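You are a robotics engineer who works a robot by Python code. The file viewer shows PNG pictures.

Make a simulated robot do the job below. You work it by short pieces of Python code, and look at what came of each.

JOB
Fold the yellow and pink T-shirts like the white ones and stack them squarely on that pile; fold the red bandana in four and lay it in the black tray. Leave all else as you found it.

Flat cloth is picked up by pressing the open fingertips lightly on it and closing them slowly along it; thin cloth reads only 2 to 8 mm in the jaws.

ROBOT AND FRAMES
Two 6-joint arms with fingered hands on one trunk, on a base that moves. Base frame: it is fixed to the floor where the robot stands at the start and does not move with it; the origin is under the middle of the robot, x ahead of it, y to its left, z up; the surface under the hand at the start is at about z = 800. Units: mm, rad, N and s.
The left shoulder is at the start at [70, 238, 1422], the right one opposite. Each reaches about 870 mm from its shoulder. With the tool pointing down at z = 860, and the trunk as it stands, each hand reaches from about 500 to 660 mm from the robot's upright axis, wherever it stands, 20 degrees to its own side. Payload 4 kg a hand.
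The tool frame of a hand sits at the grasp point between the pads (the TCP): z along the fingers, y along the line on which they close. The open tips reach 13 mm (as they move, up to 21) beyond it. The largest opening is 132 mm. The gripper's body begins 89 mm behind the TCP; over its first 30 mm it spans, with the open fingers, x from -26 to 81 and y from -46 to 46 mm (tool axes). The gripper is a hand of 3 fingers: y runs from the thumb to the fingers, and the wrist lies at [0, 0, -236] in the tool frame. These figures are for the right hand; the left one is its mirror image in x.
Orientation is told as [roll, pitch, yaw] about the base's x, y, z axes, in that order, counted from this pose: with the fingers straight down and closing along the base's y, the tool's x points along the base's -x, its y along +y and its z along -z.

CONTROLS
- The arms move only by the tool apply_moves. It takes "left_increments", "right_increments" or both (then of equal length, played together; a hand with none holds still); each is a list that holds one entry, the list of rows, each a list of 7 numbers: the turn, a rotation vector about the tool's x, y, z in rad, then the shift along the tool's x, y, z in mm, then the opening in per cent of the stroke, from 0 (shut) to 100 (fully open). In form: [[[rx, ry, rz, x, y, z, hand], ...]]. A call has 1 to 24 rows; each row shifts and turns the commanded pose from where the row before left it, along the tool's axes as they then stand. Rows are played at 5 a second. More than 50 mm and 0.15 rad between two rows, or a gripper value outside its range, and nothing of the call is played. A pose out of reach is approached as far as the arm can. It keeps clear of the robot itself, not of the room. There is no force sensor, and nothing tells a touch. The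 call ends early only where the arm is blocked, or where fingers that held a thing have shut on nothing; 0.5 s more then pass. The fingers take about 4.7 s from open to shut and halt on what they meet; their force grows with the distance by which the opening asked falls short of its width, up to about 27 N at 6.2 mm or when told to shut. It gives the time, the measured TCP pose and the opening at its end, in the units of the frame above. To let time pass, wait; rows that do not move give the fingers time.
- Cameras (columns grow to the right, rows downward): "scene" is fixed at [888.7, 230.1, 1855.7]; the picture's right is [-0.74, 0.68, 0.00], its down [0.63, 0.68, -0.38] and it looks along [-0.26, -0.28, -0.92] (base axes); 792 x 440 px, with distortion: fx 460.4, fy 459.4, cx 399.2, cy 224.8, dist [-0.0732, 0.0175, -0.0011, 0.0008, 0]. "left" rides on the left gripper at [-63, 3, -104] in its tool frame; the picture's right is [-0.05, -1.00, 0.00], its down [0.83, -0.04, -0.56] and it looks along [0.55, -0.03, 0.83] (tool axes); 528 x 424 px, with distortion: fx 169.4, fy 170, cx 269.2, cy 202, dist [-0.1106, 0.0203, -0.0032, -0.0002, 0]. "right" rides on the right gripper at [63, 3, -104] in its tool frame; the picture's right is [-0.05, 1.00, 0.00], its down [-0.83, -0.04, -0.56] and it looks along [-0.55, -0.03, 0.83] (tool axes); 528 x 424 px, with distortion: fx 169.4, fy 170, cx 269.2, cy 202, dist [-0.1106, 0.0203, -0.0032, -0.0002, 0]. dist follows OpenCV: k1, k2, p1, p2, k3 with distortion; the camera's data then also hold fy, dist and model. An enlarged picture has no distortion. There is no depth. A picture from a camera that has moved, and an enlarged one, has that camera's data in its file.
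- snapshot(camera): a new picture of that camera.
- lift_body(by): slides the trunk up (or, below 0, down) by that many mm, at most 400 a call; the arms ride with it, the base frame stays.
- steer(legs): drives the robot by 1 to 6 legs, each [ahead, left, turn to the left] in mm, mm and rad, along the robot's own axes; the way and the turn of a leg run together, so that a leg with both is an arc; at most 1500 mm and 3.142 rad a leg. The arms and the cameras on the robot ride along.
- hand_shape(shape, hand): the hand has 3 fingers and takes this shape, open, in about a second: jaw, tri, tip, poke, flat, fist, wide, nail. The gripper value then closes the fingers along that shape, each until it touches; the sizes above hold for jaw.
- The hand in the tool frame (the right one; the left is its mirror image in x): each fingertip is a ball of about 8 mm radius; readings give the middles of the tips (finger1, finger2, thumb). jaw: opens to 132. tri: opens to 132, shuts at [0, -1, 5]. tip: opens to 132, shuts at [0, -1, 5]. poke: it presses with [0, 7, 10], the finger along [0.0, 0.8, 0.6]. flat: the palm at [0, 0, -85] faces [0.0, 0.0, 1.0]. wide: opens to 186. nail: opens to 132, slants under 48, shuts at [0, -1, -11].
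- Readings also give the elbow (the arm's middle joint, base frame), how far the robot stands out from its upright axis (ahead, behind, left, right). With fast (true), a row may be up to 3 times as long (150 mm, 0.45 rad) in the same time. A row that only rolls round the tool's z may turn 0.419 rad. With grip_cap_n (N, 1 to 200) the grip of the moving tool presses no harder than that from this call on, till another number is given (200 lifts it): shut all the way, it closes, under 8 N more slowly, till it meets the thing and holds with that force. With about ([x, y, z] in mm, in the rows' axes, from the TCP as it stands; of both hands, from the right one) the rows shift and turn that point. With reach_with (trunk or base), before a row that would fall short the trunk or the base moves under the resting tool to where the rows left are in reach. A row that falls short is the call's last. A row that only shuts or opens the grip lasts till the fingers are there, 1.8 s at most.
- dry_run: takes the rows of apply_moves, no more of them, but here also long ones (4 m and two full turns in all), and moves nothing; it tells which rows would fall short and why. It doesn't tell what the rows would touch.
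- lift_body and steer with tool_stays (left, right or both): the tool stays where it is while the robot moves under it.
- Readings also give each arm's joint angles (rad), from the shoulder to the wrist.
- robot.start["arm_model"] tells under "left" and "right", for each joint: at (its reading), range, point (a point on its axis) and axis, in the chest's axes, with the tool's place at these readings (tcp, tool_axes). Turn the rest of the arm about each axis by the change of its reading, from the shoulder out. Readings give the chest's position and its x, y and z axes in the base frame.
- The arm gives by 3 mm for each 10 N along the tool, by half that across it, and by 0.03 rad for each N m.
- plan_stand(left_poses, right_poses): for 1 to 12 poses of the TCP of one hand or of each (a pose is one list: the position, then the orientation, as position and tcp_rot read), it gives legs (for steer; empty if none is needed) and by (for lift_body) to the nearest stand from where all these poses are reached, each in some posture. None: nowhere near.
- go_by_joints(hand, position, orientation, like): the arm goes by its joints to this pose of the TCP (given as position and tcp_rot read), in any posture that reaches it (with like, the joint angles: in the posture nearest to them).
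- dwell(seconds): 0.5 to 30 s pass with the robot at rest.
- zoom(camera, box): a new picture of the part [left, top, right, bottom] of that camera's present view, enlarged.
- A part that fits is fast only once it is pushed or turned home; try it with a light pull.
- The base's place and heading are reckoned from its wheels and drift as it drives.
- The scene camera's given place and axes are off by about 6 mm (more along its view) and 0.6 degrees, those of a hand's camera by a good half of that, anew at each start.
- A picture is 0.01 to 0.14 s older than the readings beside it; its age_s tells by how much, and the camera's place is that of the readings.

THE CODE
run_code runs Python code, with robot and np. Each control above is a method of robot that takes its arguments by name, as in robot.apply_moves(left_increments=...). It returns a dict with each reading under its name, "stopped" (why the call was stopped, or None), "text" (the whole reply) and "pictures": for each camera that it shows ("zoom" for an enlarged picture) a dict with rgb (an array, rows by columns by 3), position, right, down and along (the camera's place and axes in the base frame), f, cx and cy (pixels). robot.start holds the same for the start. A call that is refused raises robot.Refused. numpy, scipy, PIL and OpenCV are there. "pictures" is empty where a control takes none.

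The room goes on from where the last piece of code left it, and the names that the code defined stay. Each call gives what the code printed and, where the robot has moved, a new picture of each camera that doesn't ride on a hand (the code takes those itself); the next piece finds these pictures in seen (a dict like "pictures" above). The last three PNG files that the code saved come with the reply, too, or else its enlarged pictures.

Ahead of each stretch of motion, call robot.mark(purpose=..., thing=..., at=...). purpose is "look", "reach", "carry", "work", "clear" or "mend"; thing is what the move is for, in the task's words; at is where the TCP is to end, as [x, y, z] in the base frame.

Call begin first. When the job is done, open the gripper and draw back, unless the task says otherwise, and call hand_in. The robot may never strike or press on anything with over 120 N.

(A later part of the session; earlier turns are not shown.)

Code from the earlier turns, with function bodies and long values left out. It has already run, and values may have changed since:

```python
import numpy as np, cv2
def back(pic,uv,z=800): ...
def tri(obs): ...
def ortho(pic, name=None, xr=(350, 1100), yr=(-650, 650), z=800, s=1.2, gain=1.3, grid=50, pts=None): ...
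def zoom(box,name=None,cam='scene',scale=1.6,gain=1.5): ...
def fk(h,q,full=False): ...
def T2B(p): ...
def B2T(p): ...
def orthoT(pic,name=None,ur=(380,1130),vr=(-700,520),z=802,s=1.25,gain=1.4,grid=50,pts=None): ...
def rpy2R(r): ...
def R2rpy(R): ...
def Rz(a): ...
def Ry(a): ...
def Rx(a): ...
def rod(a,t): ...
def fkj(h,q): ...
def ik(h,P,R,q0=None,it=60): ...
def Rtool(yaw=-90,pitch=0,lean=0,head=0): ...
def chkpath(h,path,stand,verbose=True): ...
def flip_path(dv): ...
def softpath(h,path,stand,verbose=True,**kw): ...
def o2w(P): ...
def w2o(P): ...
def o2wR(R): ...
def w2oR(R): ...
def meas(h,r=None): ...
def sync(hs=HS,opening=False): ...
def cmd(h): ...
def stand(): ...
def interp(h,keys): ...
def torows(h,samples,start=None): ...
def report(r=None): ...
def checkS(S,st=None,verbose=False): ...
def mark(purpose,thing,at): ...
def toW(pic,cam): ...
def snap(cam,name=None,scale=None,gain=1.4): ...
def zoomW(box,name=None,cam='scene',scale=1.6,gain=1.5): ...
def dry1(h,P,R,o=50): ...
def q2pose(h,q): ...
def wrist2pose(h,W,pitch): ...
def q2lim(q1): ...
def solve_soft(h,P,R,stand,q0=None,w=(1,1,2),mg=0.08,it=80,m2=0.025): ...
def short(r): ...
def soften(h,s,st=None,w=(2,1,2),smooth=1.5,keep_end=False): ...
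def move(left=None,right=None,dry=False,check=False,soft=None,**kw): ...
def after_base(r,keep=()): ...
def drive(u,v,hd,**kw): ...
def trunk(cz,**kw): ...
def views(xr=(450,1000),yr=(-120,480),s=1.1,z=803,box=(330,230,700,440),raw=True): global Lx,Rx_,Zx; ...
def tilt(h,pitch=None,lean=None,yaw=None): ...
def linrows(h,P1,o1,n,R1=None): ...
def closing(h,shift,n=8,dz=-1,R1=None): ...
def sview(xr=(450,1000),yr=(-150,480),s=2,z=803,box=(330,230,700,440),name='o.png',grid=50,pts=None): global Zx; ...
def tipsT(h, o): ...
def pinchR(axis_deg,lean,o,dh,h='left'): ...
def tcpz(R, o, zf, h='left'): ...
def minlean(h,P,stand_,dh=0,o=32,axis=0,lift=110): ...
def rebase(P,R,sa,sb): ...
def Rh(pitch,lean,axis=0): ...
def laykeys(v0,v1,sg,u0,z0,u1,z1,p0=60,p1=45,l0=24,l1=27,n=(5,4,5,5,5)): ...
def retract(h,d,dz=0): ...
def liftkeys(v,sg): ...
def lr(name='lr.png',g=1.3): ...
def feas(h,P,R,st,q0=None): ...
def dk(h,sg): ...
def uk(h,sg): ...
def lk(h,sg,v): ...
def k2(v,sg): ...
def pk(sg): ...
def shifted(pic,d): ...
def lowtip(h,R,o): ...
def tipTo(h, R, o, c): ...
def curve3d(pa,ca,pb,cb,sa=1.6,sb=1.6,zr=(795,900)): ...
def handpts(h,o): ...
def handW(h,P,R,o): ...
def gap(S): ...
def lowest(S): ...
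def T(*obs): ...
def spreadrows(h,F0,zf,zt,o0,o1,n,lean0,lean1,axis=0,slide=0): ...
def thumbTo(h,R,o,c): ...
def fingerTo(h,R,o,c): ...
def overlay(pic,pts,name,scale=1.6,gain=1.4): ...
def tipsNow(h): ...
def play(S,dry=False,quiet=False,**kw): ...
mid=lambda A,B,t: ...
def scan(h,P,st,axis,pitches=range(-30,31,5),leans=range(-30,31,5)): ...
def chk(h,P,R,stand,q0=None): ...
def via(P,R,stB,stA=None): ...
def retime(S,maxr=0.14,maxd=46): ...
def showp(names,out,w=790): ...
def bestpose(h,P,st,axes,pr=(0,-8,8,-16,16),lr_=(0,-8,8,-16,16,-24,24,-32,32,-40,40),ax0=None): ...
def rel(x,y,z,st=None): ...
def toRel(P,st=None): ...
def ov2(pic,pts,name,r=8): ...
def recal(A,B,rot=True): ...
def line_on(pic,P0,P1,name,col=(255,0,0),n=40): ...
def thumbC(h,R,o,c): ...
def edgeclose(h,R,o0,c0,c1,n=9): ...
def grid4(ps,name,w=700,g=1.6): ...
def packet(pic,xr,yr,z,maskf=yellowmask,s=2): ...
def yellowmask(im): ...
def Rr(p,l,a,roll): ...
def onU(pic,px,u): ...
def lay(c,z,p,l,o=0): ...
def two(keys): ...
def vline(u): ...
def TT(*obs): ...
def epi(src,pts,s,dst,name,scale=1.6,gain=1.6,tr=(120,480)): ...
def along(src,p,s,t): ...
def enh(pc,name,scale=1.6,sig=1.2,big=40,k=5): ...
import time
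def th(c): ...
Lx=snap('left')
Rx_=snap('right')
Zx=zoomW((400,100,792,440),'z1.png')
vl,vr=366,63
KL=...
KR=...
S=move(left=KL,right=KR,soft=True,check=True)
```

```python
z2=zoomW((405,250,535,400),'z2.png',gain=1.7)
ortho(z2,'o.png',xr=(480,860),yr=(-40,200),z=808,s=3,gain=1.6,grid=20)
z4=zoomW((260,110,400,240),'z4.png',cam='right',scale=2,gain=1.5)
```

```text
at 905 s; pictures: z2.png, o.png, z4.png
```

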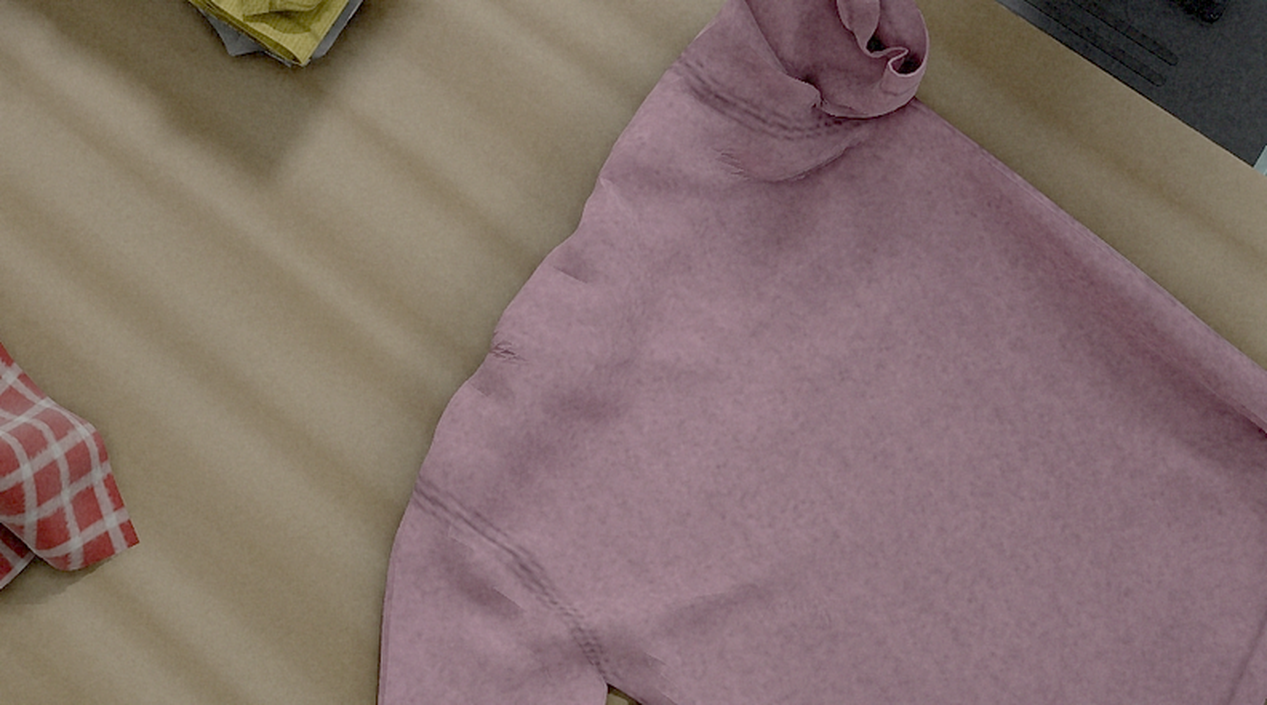

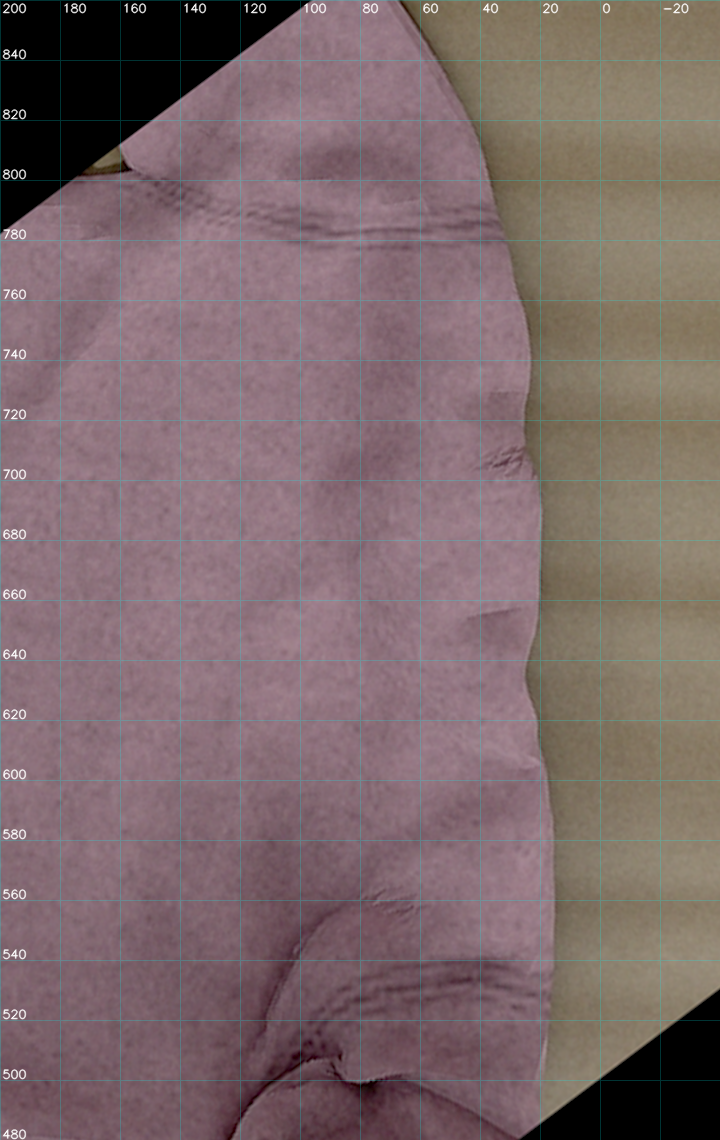

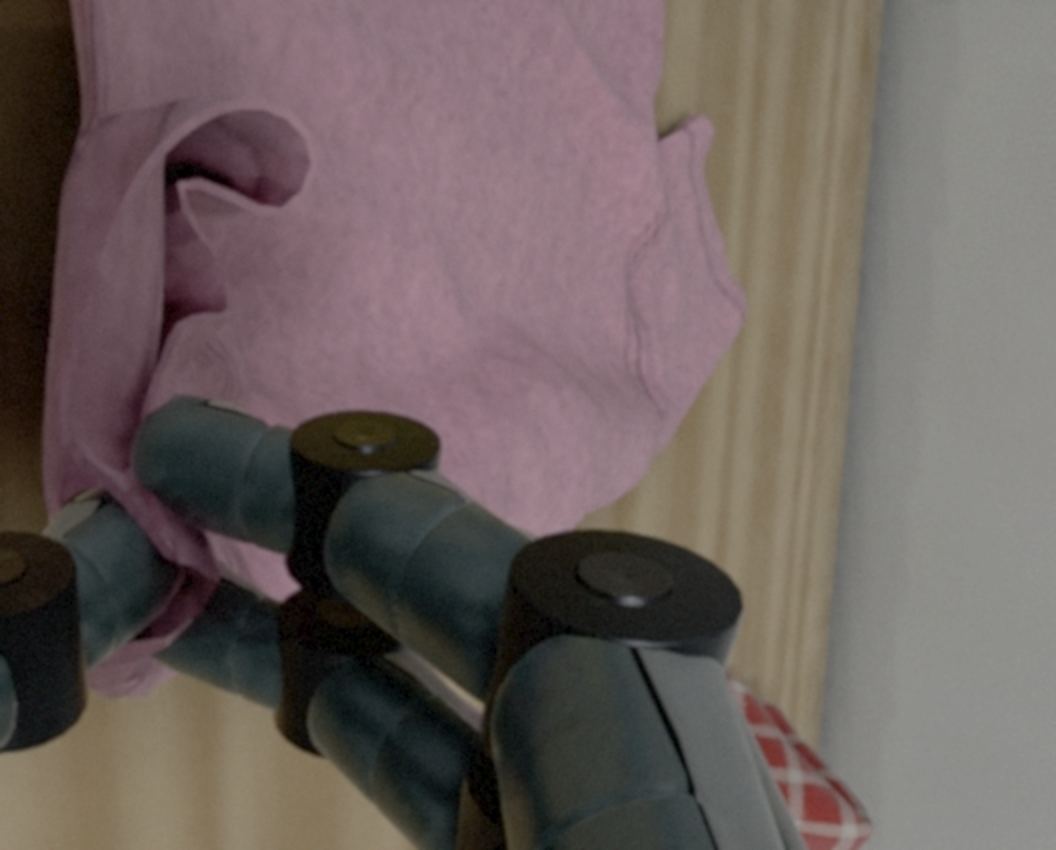

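```python
mark('mend','pink T-shirt',(770,-5,1170))
KL=[(4,(600,350,925),Rh(45,-32,0),0),(4,(700,320,1015),Rh(48,-33,0),0),(4,(770,298,1075),Rh(50,-33,0),0)]
KR=[(4,(570,47,1000),Rh(46,22,0),0),(4,(690,19,1105),Rh(50,22,0),0),(4,(770,-2,1172),Rh(52,22,0),0)]
S=move(left=KL,right=KR,soft=True,check=True)
print([round(np.linalg.norm(a[0]-b[0])) for a,b in zip(S['left'],S['right'])])
play(S)
Lx=snap('left');Rx_=snap('right');lr(); Zx=zoomW((340,210,700,440),'z1.png')
z4=zoomW((60,60,320,280),'z4.png',cam='right',scale=2,gain=1.5)
```

```text
left rows 12 max step 36.6 0.019 max dq 0.07 margin (np.float64(0.09), 11, [0.35, -0.07, 0.0, 1.35, 0.66, -0.96, -0.46])
right rows 12 max step 46.4 0.021 max dq 0.1 margin (np.float64(0.17), 0, [-0.51, 0.01, 0.0, 1.79, 0.67, -0.64, -0.55])
[311, 312, 313, 314, 314, 314, 314, 314, 315, 315, 315, 315]
l [ 770.   297.  1074.7] err [-0.  -1.  -0.3] rot [0. 0. 0.] open 6.5 tips [[-11.5, 6.2, 1.7], [12.1, 6.6, 3.0], [0.6, -3.9, 0.0]]
r [ 769.7   -1.8 1171.9] err [-0.3  0.2 -0.1] rot [0. 0. 0.] open 3.8 tips [[11.5, 7.1, 2.9], [-11.7, 5.9, 3.7], [0.1, -3.1, -0.4]]
stand [  97.2  211.7    0.6 1481.1] t 908.5 stopped None
at 909 s; pictures: scene, lr.png, z1.png, z4.png
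```

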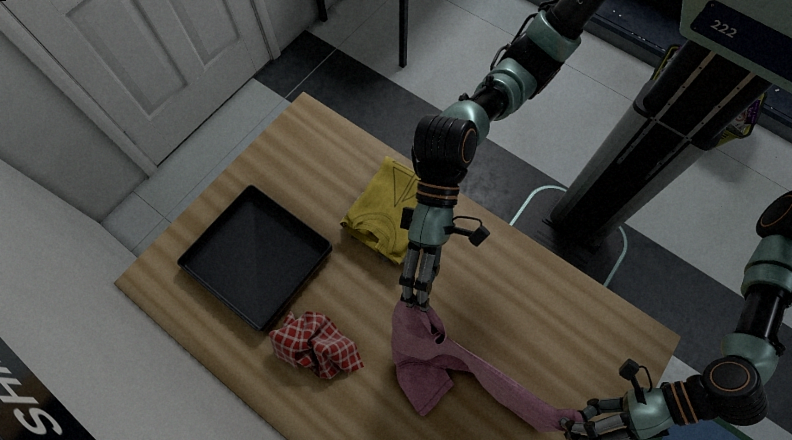

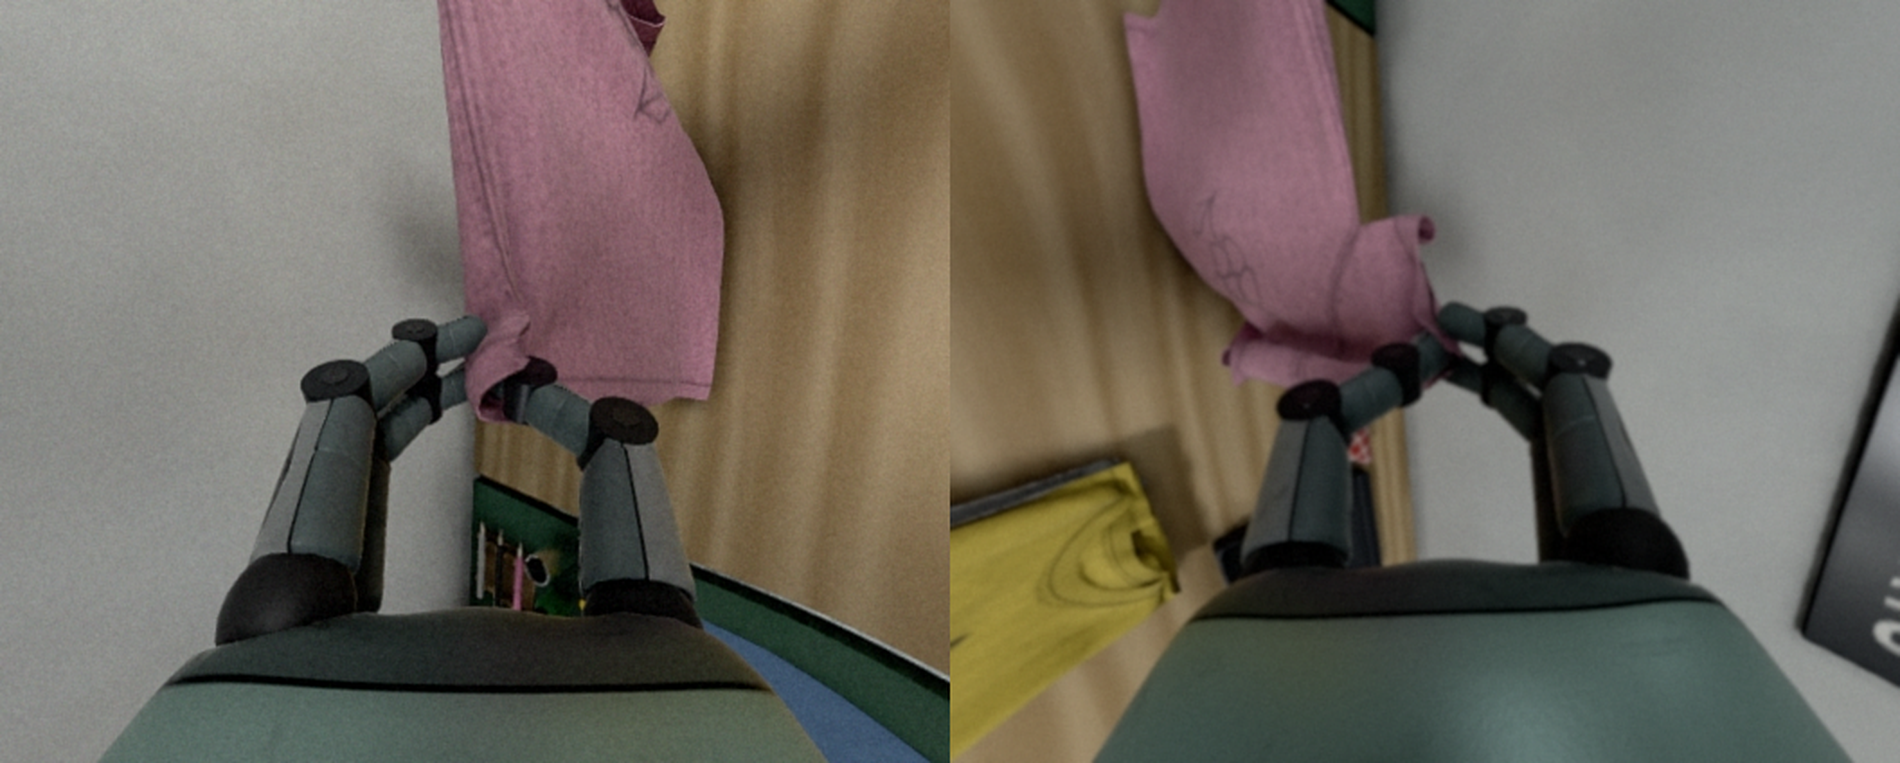

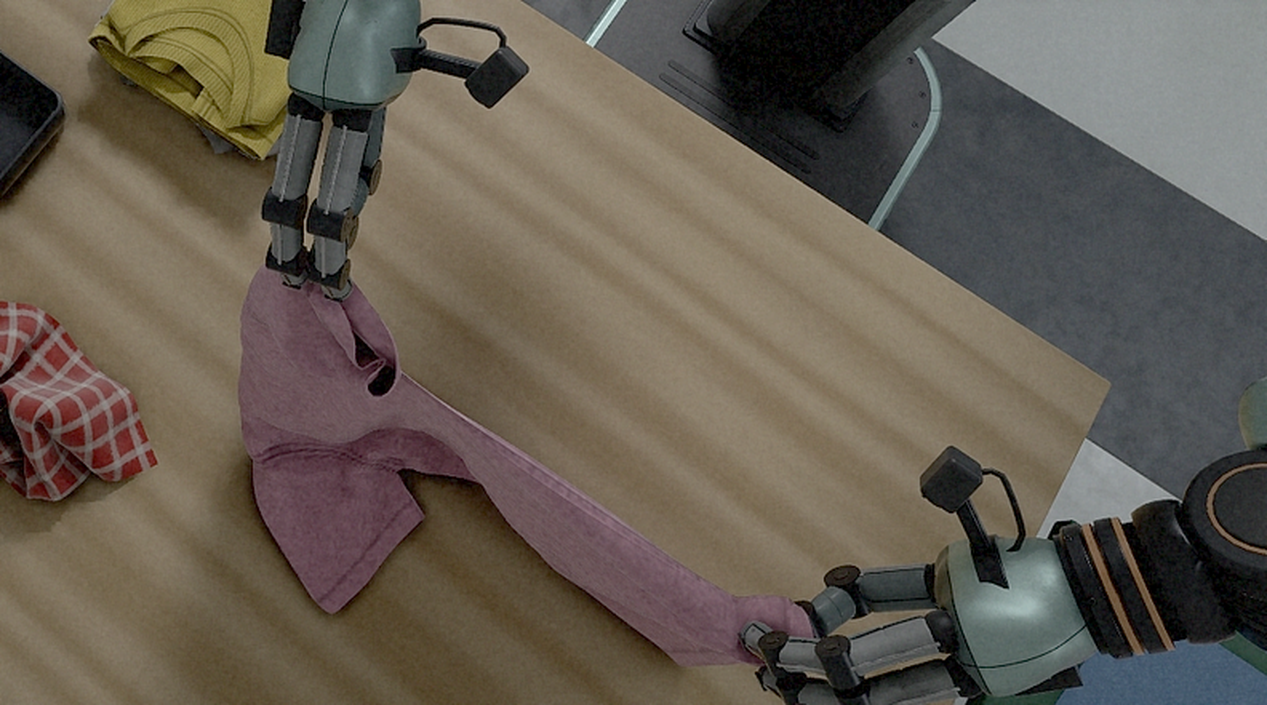

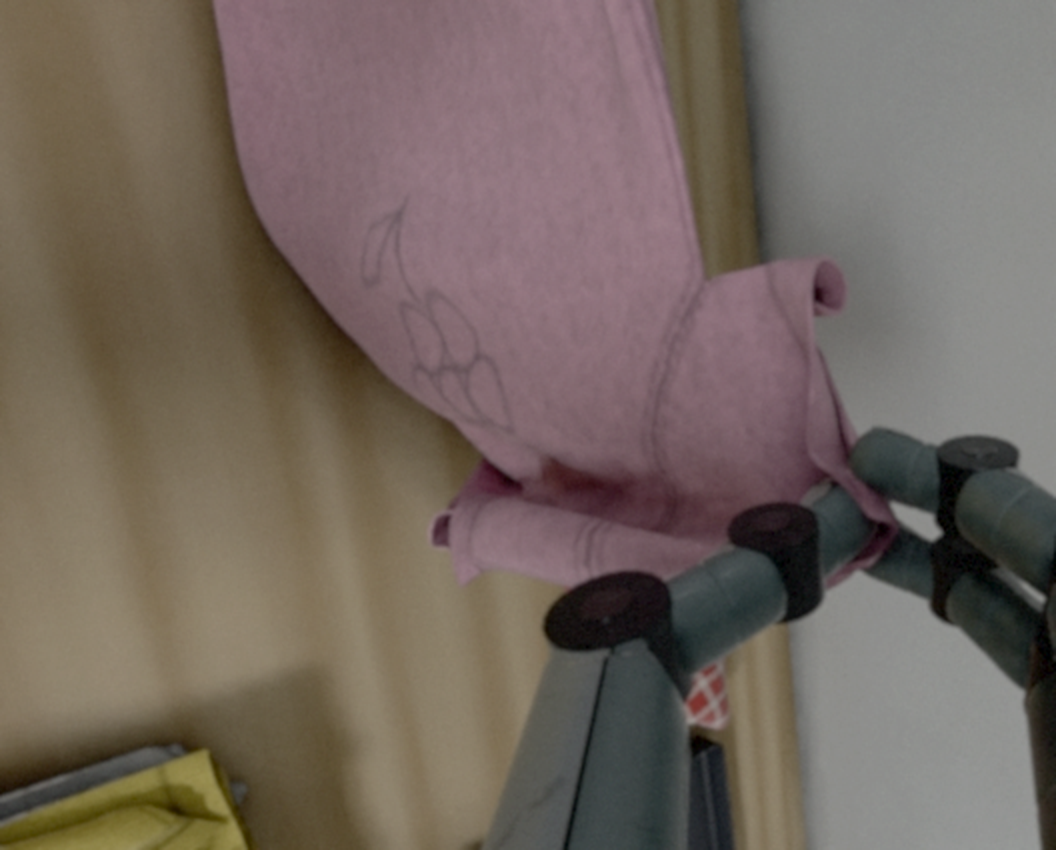

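```python
st=stand()
for P in ((770,-2,1172),(720,20,1150),(660,40,1090),(600,55,1020),(520,62,940),(462,62,890)):
    print(P,[(l,next((p for p in (-30,-20,-10,0,10,20,30) if feas('right',P,Rh(p,l,0),st)),None)) for l in (20,30,40,50)])
```

```text
(770, -2, 1172) [(20, 0), (30, 0), (40, 0), (50, 10)]
(720, 20, 1150) [(20, 10), (30, -10), (40, -10), (50, -10)]
(660, 40, 1090) [(20, 0), (30, 0), (40, -20), (50, -20)]
(600, 55, 1020) [(20, -10), (30, -10), (40, -30), (50, -30)]
(520, 62, 940) [(20, -20), (30, -30), (40, -30), (50, -30)]
(462, 62, 890) [(20, -30), (30, -30), (40, -30), (50, -30)]
at 909 s; pictures: none, as the robot has not moved
```

```python
S=move(left=[(9,(735,312,1072),Rh(35,-35,0),0)],right=[(9,(728,10,1168),Rh(-9,31,0),0)],soft=True,check=True)
play(S); time.sleep(1)
Lx=snap('left');Rx_=snap('right');lr(); Zx=zoomW((340,210,700,440),'z1.png')
```

```text
left rows 9 max step 5.6 0.039 max dq 0.04 margin (np.float64(0.1), 0, [0.35, -0.06, 0.0, 1.36, 0.65, -0.98, -0.44])
right rows 9 max step 6.4 0.161 max dq 0.15 margin (np.float64(0.1), 8, [0.93, 0.21, 0.0, 0.83, 0.81, -1.91, 0.12])
l [ 735.  311. 1072.] err [ 0. -1.  0.] rot [0. 0. 0.] open 6.5 tips [[-11.5, 6.2, 1.7], [12.3, 5.2, 2.7], [0.6, -3.9, 0.0]]
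r [ 728.2    9.9 1168.8] err [ 0.2 -0.1  0.8] rot [0. 0. 0.] open 2.4 tips [[11.5, 7.1, 2.9], [-12.0, 6.9, 3.6], [0.1, -2.6, -0.1]]
stand [  97.1  211.7    0.6 1481.1] t 911.7 stopped None
at 912 s; pictures: scene, lr.png, z1.png
```

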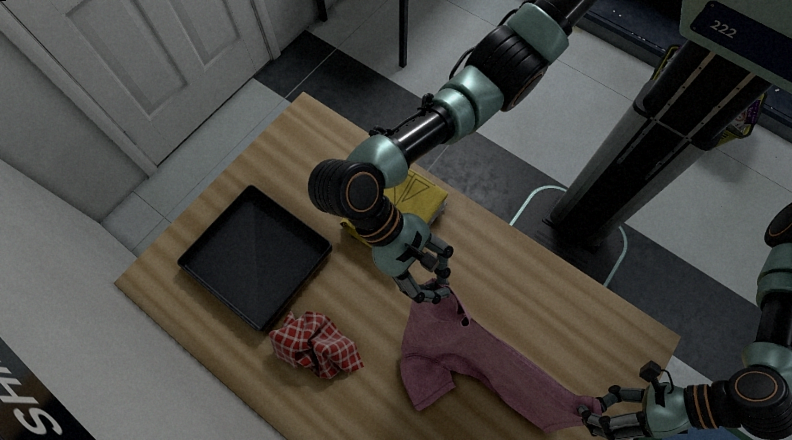

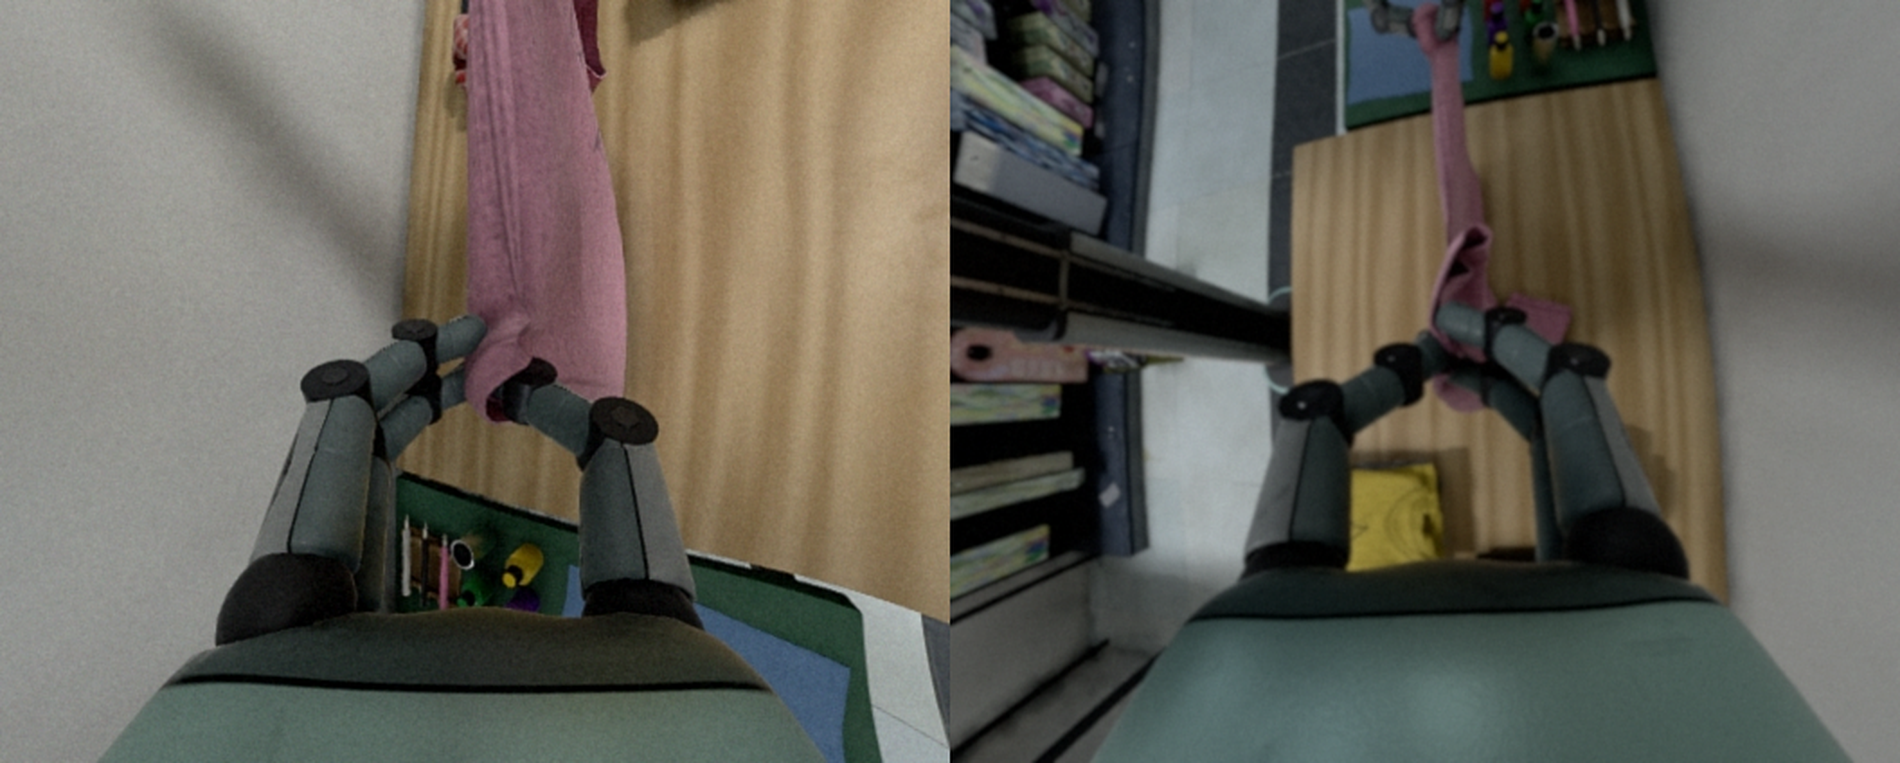

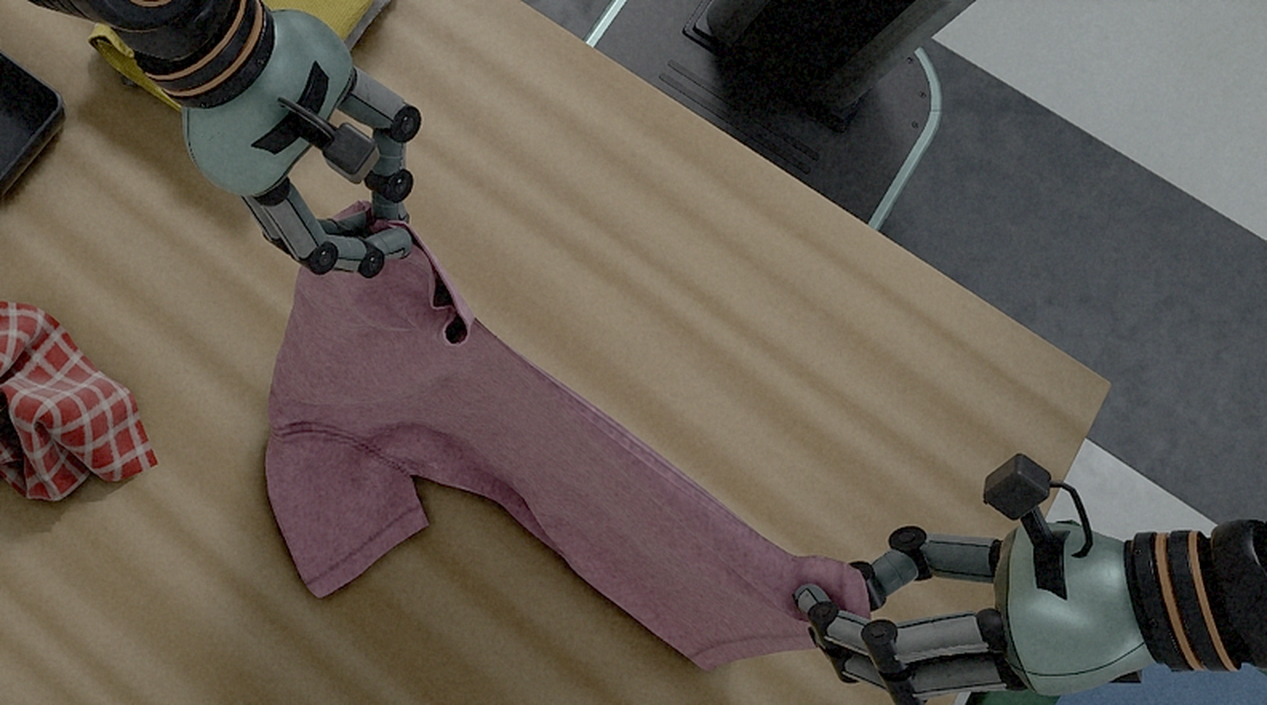

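```python
mark('mend','pink T-shirt',(925,40,985))
drive(185,200,0)
S=move(left=[(4,(880,330,1000),Rh(30,-33,0),0),(5,(925,342,905),Rh(28,-30,0),0)],right=[(4,(880,28,1090),Rh(5,27,0),0),(5,(935,40,985),Rh(20,22,0),0)],soft=True,check=True)
play(S); time.sleep(1)
Lx=snap('left');Rx_=snap('right');lr(); Zx=zoomW((300,240,620,440),'z1.png')
```

```text
l [ 822.1  294.5 1071.1] err [0. 0. 0.] rot [0. 0. 0.] open 6.5 tips [[-11.5, 6.2, 1.7], [12.3, 5.2, 2.7], [0.6, -3.9, 0.0]]
r [ 813.3   -7.2 1167.4] err [0. 0. 0.] rot [0. 0. 0.] open 2.4 tips [[11.5, 7.1, 2.9], [-12.0, 6.9, 3.6], [0.1, -2.6, -0.1]]
stand [ 185.7  200.2    0.1 1481.1] t 914.2 stopped None
soften left [920. 341. 916.] e 9.2
soften left [925. 342. 905.] e 18.8
left rows 9 max step 29.4 0.124 max dq 0.54 margin (-1, 7, [0.91, -0.08, 0.0, -0.01, 0.52, -0.19, -0.47])
right rows 9 max step 32.3 0.108 max dq 0.18 margin (np.float64(0.09), 7, [0.97, -0.02, 0.0, 0.29, 0.33, -0.83, -0.18])
DRY: ['left hand would fall short: row 8, 9 (row 8: the arm is stretched; short by 8.0 mm and 0.035 rad; the last pose is in reach with the trunk moved by -100.0 mm; with reach_with the robot looks for a place from which the rows are in reach)']
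Traceback (most recent call last):
  File "code348", line 4, in <module>
    play(S); time.sleep(1)
    ~~~~^^^
  File "code185", line 14, in play
    def play(S,dry=False,quiet=False,**kw): return _play(S if kw.get('fast') else retime(S),dry,quiet,**kw)
                                                   ~~~~~^^^^^^^^^^^^^^^^^^^^^^^^^^^^^^^^^^^^^^^^^^^^^^^^^^^
  File "code16", line 11, in play
    if not dry: raise RuntimeError('not played')
                ^^^^^^^^^^^^^^^^^^^^^^^^^^^^^^^^
RuntimeError: not played
at 915 s; pictures: scene
```

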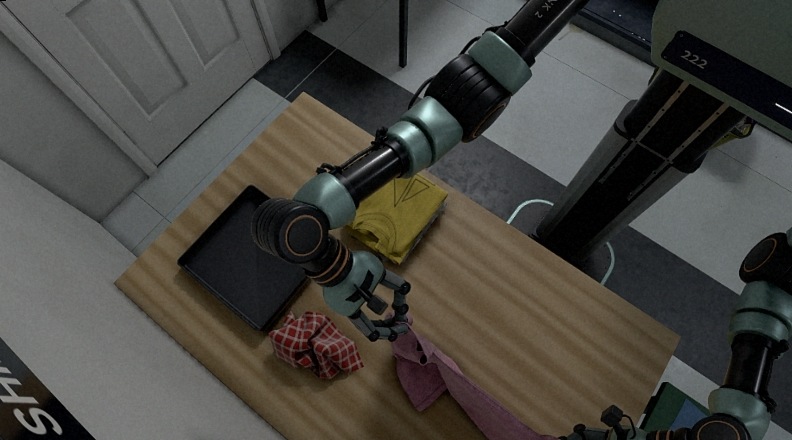

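```python
trunk(1410)
S=move(left=[(3,(880,325,968),Rh(33,-31,0),0),(4,(925,340,905),Rh(32,-26,0),0)],right=[(3,(880,23,1058),Rh(5,27,0),0),(4,(935,38,985),Rh(18,22,0),0)],soft=True,check=True)
play(S); time.sleep(1)
Lx=snap('left');Rx_=snap('right');lr(); Zx=zoomW((300,240,620,440),'z1.png')
```

```text
l [ 820.9  294.6 1001.7] err [0. 0. 0.] rot [0. 0. 0.] open 6.5 tips [[-11.5, 6.2, 1.7], [12.3, 5.2, 2.7], [0.6, -3.9, 0.0]]
r [ 811.8   -6.8 1098.1] err [0. 0. 0.] rot [0. 0. 0.] open 2.4 tips [[11.5, 7.1, 2.9], [-12.0, 6.9, 3.6], [0.1, -2.6, -0.1]]
stand [ 185.2  200.2    0.1 1410.3] t 918.1 stopped None
left rows 7 max step 29.3 0.071 max dq 0.21 margin (np.float64(0.16), 0, [0.41, -0.01, 0.0, 1.33, 0.63, -1.22, -0.25])
right rows 7 max step 33.1 0.118 max dq 0.16 margin (np.float64(0.16), 5, [1.07, 0.02, 0.0, 0.36, 0.4, -1.14, -0.17])
l [924.6 339.4 904. ] err [-0.4 -0.6 -1. ] rot [-0. -0. -0.] open 6.5 tips [[-12.2, 5.8, 2.7], [12.3, 5.2, 2.7], [0.6, -3.9, 0.0]]
r [934.1  37.8 985.2] err [-0.9 -0.2  0.2] rot [-0.01  0.    0.  ] open 2.4 tips [[11.5, 7.1, 2.9], [-12.0, 6.9, 3.6], [0.0, -3.0, 0.9]]
stand [ 185.2  200.2    0.1 1410.3] t 921.3 stopped None
at 922 s; pictures: scene, lr.png, z1.png
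```

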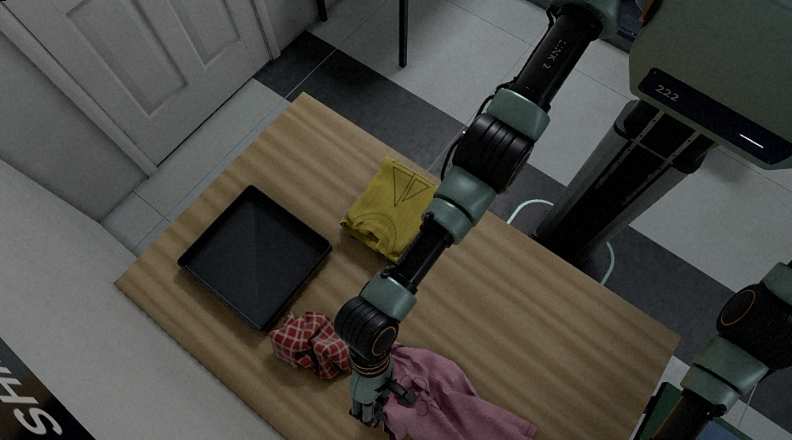

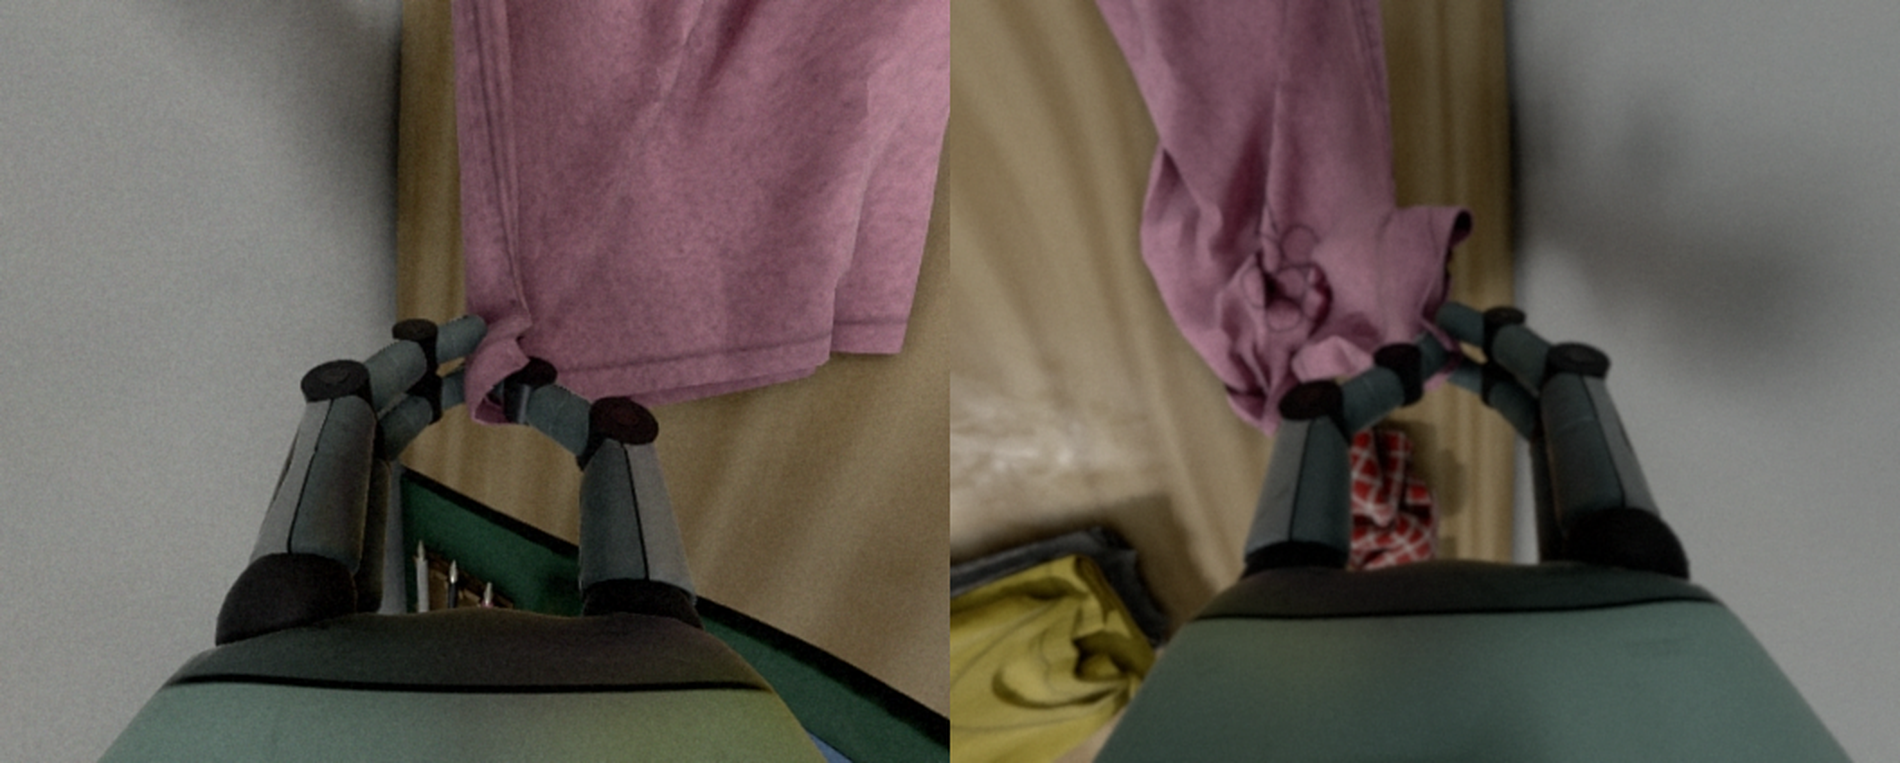

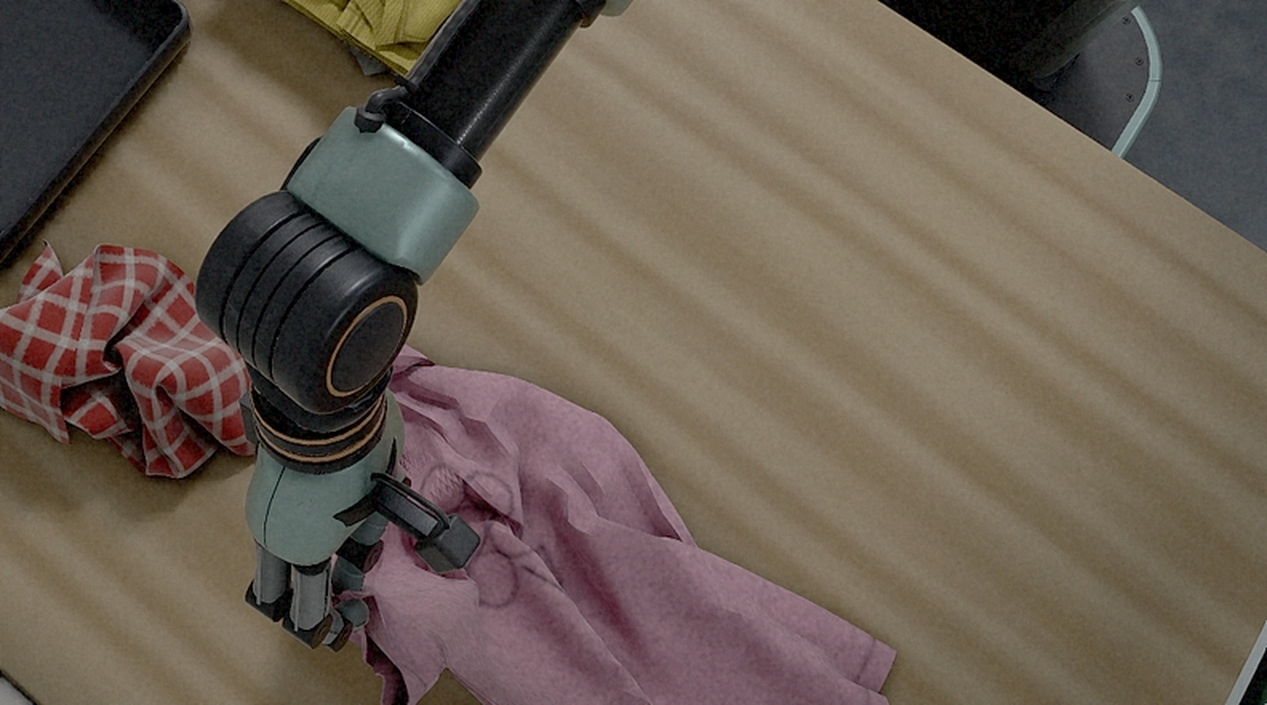

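```python
trunk(1482)
S=move(left=[(4,(910,345,1075),Rh(35,-30,0),0),(5,(892,352,1180),Rh(40,-32,0),0)],right=[(4,(915,43,1162),Rh(16,24,0),0),(5,(895,50,1270),Rh(17,27,0),0)],soft=True,check=True)
play(S); time.sleep(2)
Lx=snap('left');Rx_=snap('right');lr(); Zx=zoomW((300,240,620,440),'z1.png')
z4=zoomW((150,60,400,280),'z4.png',cam='right',scale=2,gain=1.5)
```

```text
l [924.8 339.6 975.4] err [0. 0. 0.] rot [0. 0. 0.] open 6.5 tips [[-12.2, 5.8, 2.7], [12.3, 5.2, 2.7], [0.6, -3.9, 0.0]]
r [ 934.1   37.7 1056. ] err [0. 0. 0.] rot [0. 0. 0.] open 2.4 tips [[11.5, 7.1, 2.9], [-12.0, 6.9, 3.6], [0.0, -3.0, 0.9]]
stand [ 185.2  200.2    0.1 1481.7] t 923.0 stopped None
left rows 9 max step 30.1 0.051 max dq 0.16 margin (np.float64(0.25), 0, [0.77, -0.01, 0.0, 0.57, 0.53, -0.82, -0.37])
right rows 9 max step 32.2 0.045 max dq 0.12 margin (np.float64(0.23), 8, [1.02, 0.04, 0.0, 1.06, 0.51, -1.77, 0.08])
l [ 892.6  352.1 1181. ] err [0.6 0.1 1. ] rot [0.   0.01 0.  ] open 6.5 tips [[-12.0, 5.3, 1.5], [12.3, 5.2, 2.7], [0.6, -3.9, 0.0]]
r [ 895.    49.3 1269.9] err [-0.  -0.7 -0.1] rot [0. 0. 0.] open 2.4 tips [[11.5, 7.1, 2.9], [-12.0, 6.9, 3.6], [0.0, -3.0, 0.9]]
stand [ 185.2  200.2    0.1 1481.7] t 926.5 stopped None
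at 930 s; pictures: scene, lr.png, z1.png, z4.png
```

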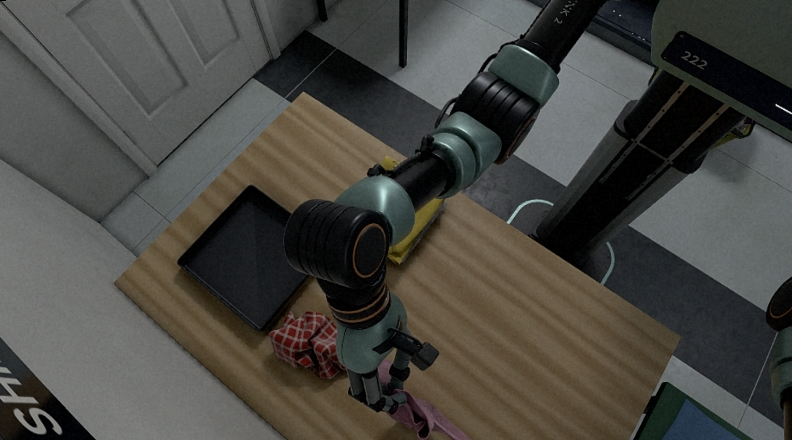

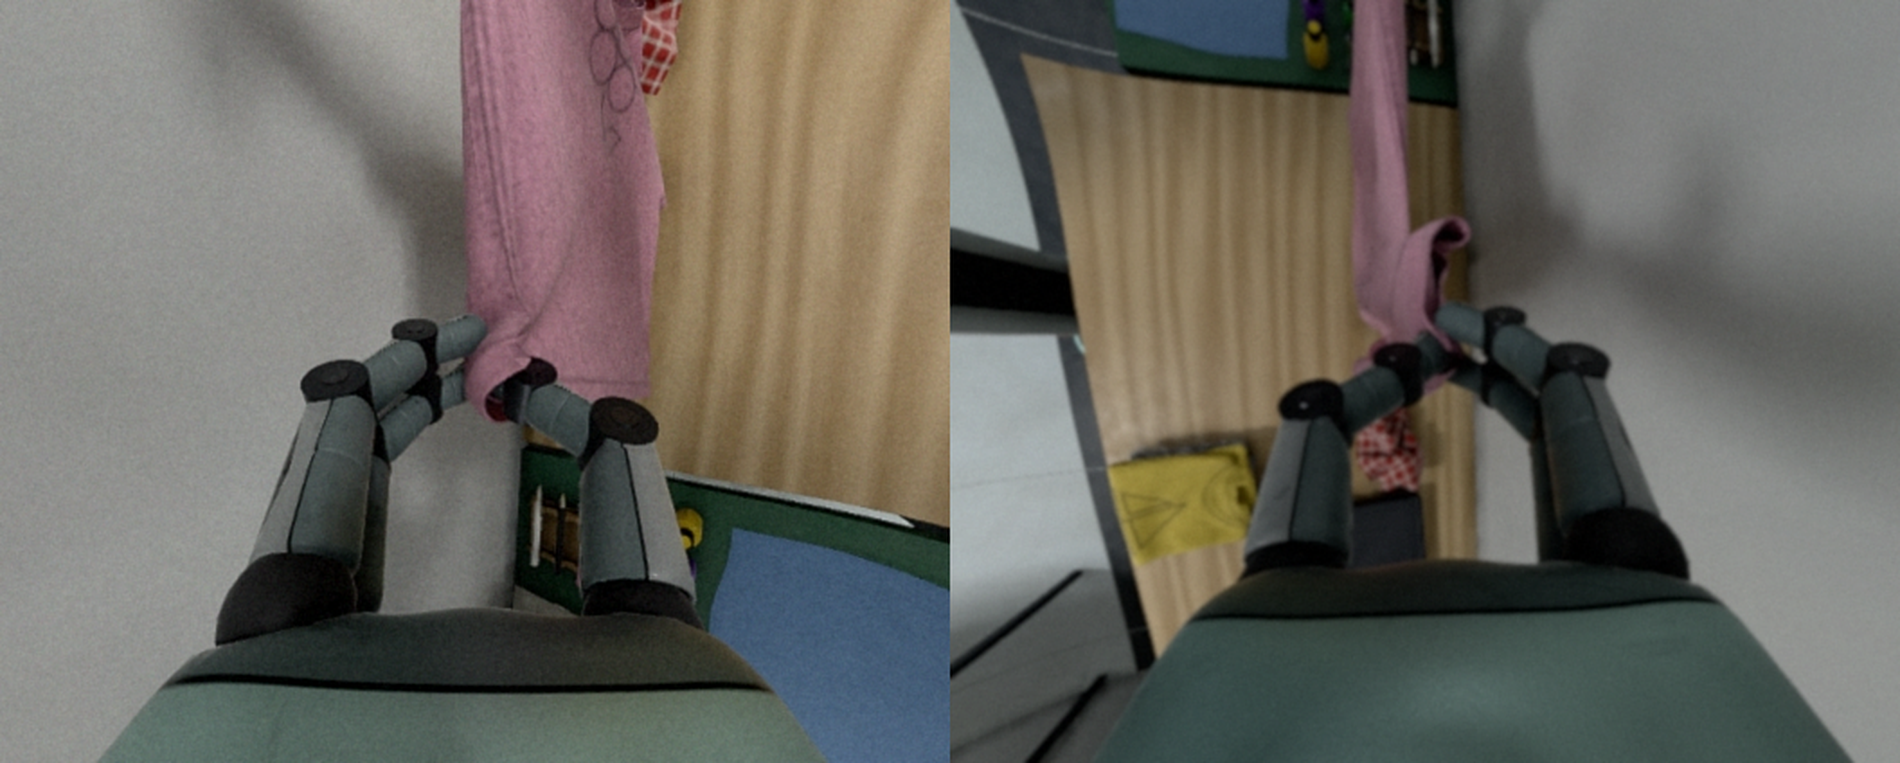

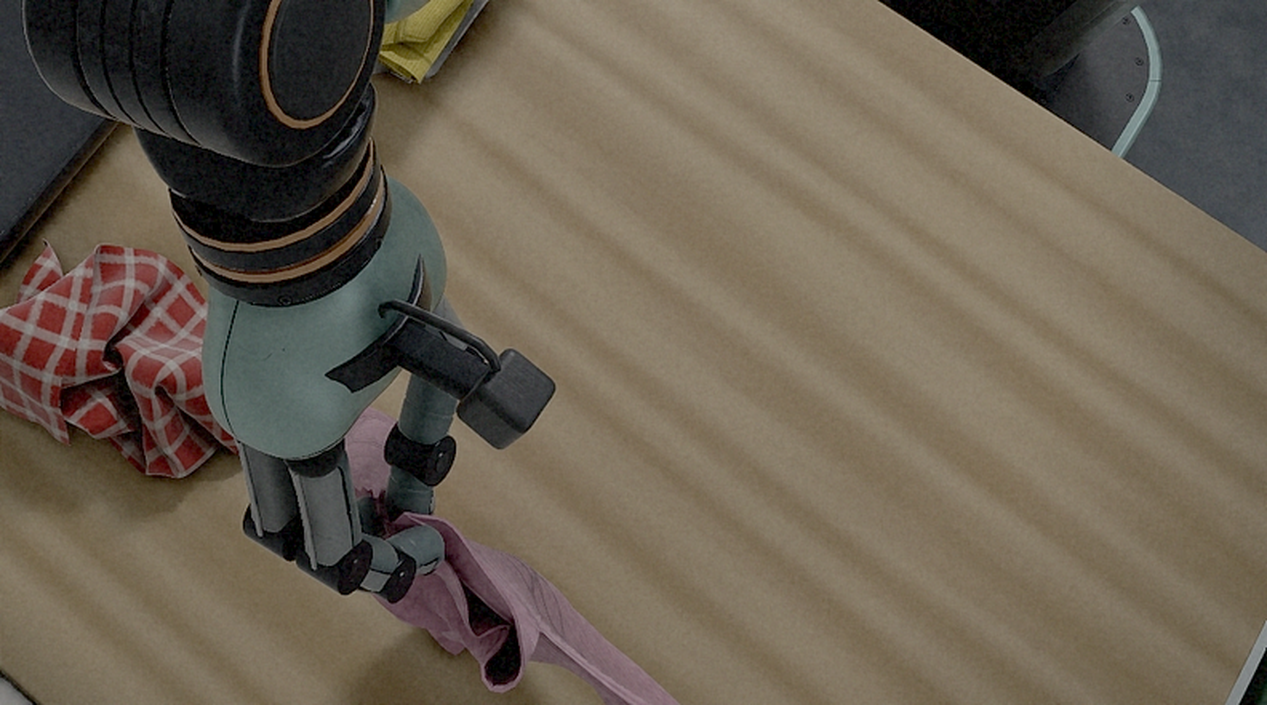

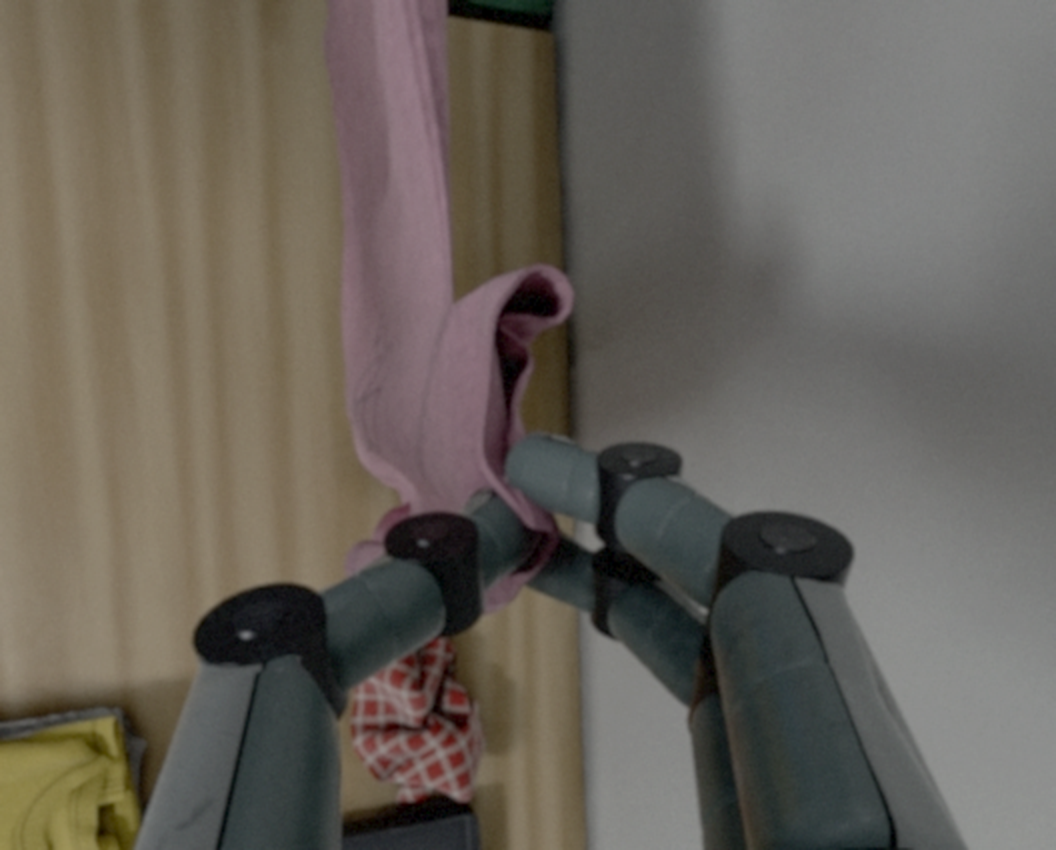

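```python
report()
print(stand())
import inspect
lr()
```

```text
l [ 892.6  352.1 1181. ] err [0.6 0.1 1. ] rot [0.   0.01 0.  ] open 6.5 tips [[-12.0, 5.3, 1.5], [12.3, 5.2, 2.7], [0.6, -3.9, 0.0]]
r [ 895.    49.3 1269.9] err [-0.  -0.7 -0.1] rot [0. 0. 0.] open 2.4 tips [[11.5, 7.1, 2.9], [-12.0, 6.9, 3.6], [0.0, -3.0, 0.9]]
stand [ 185.2  200.2    0.1 1481.7] t 926.5 stopped None
(np.float64(185.2470256124765), np.float64(200.18659690250746), np.float64(0.13933309383461842), 1481.7)
at 930 s; pictures: lr.png
```

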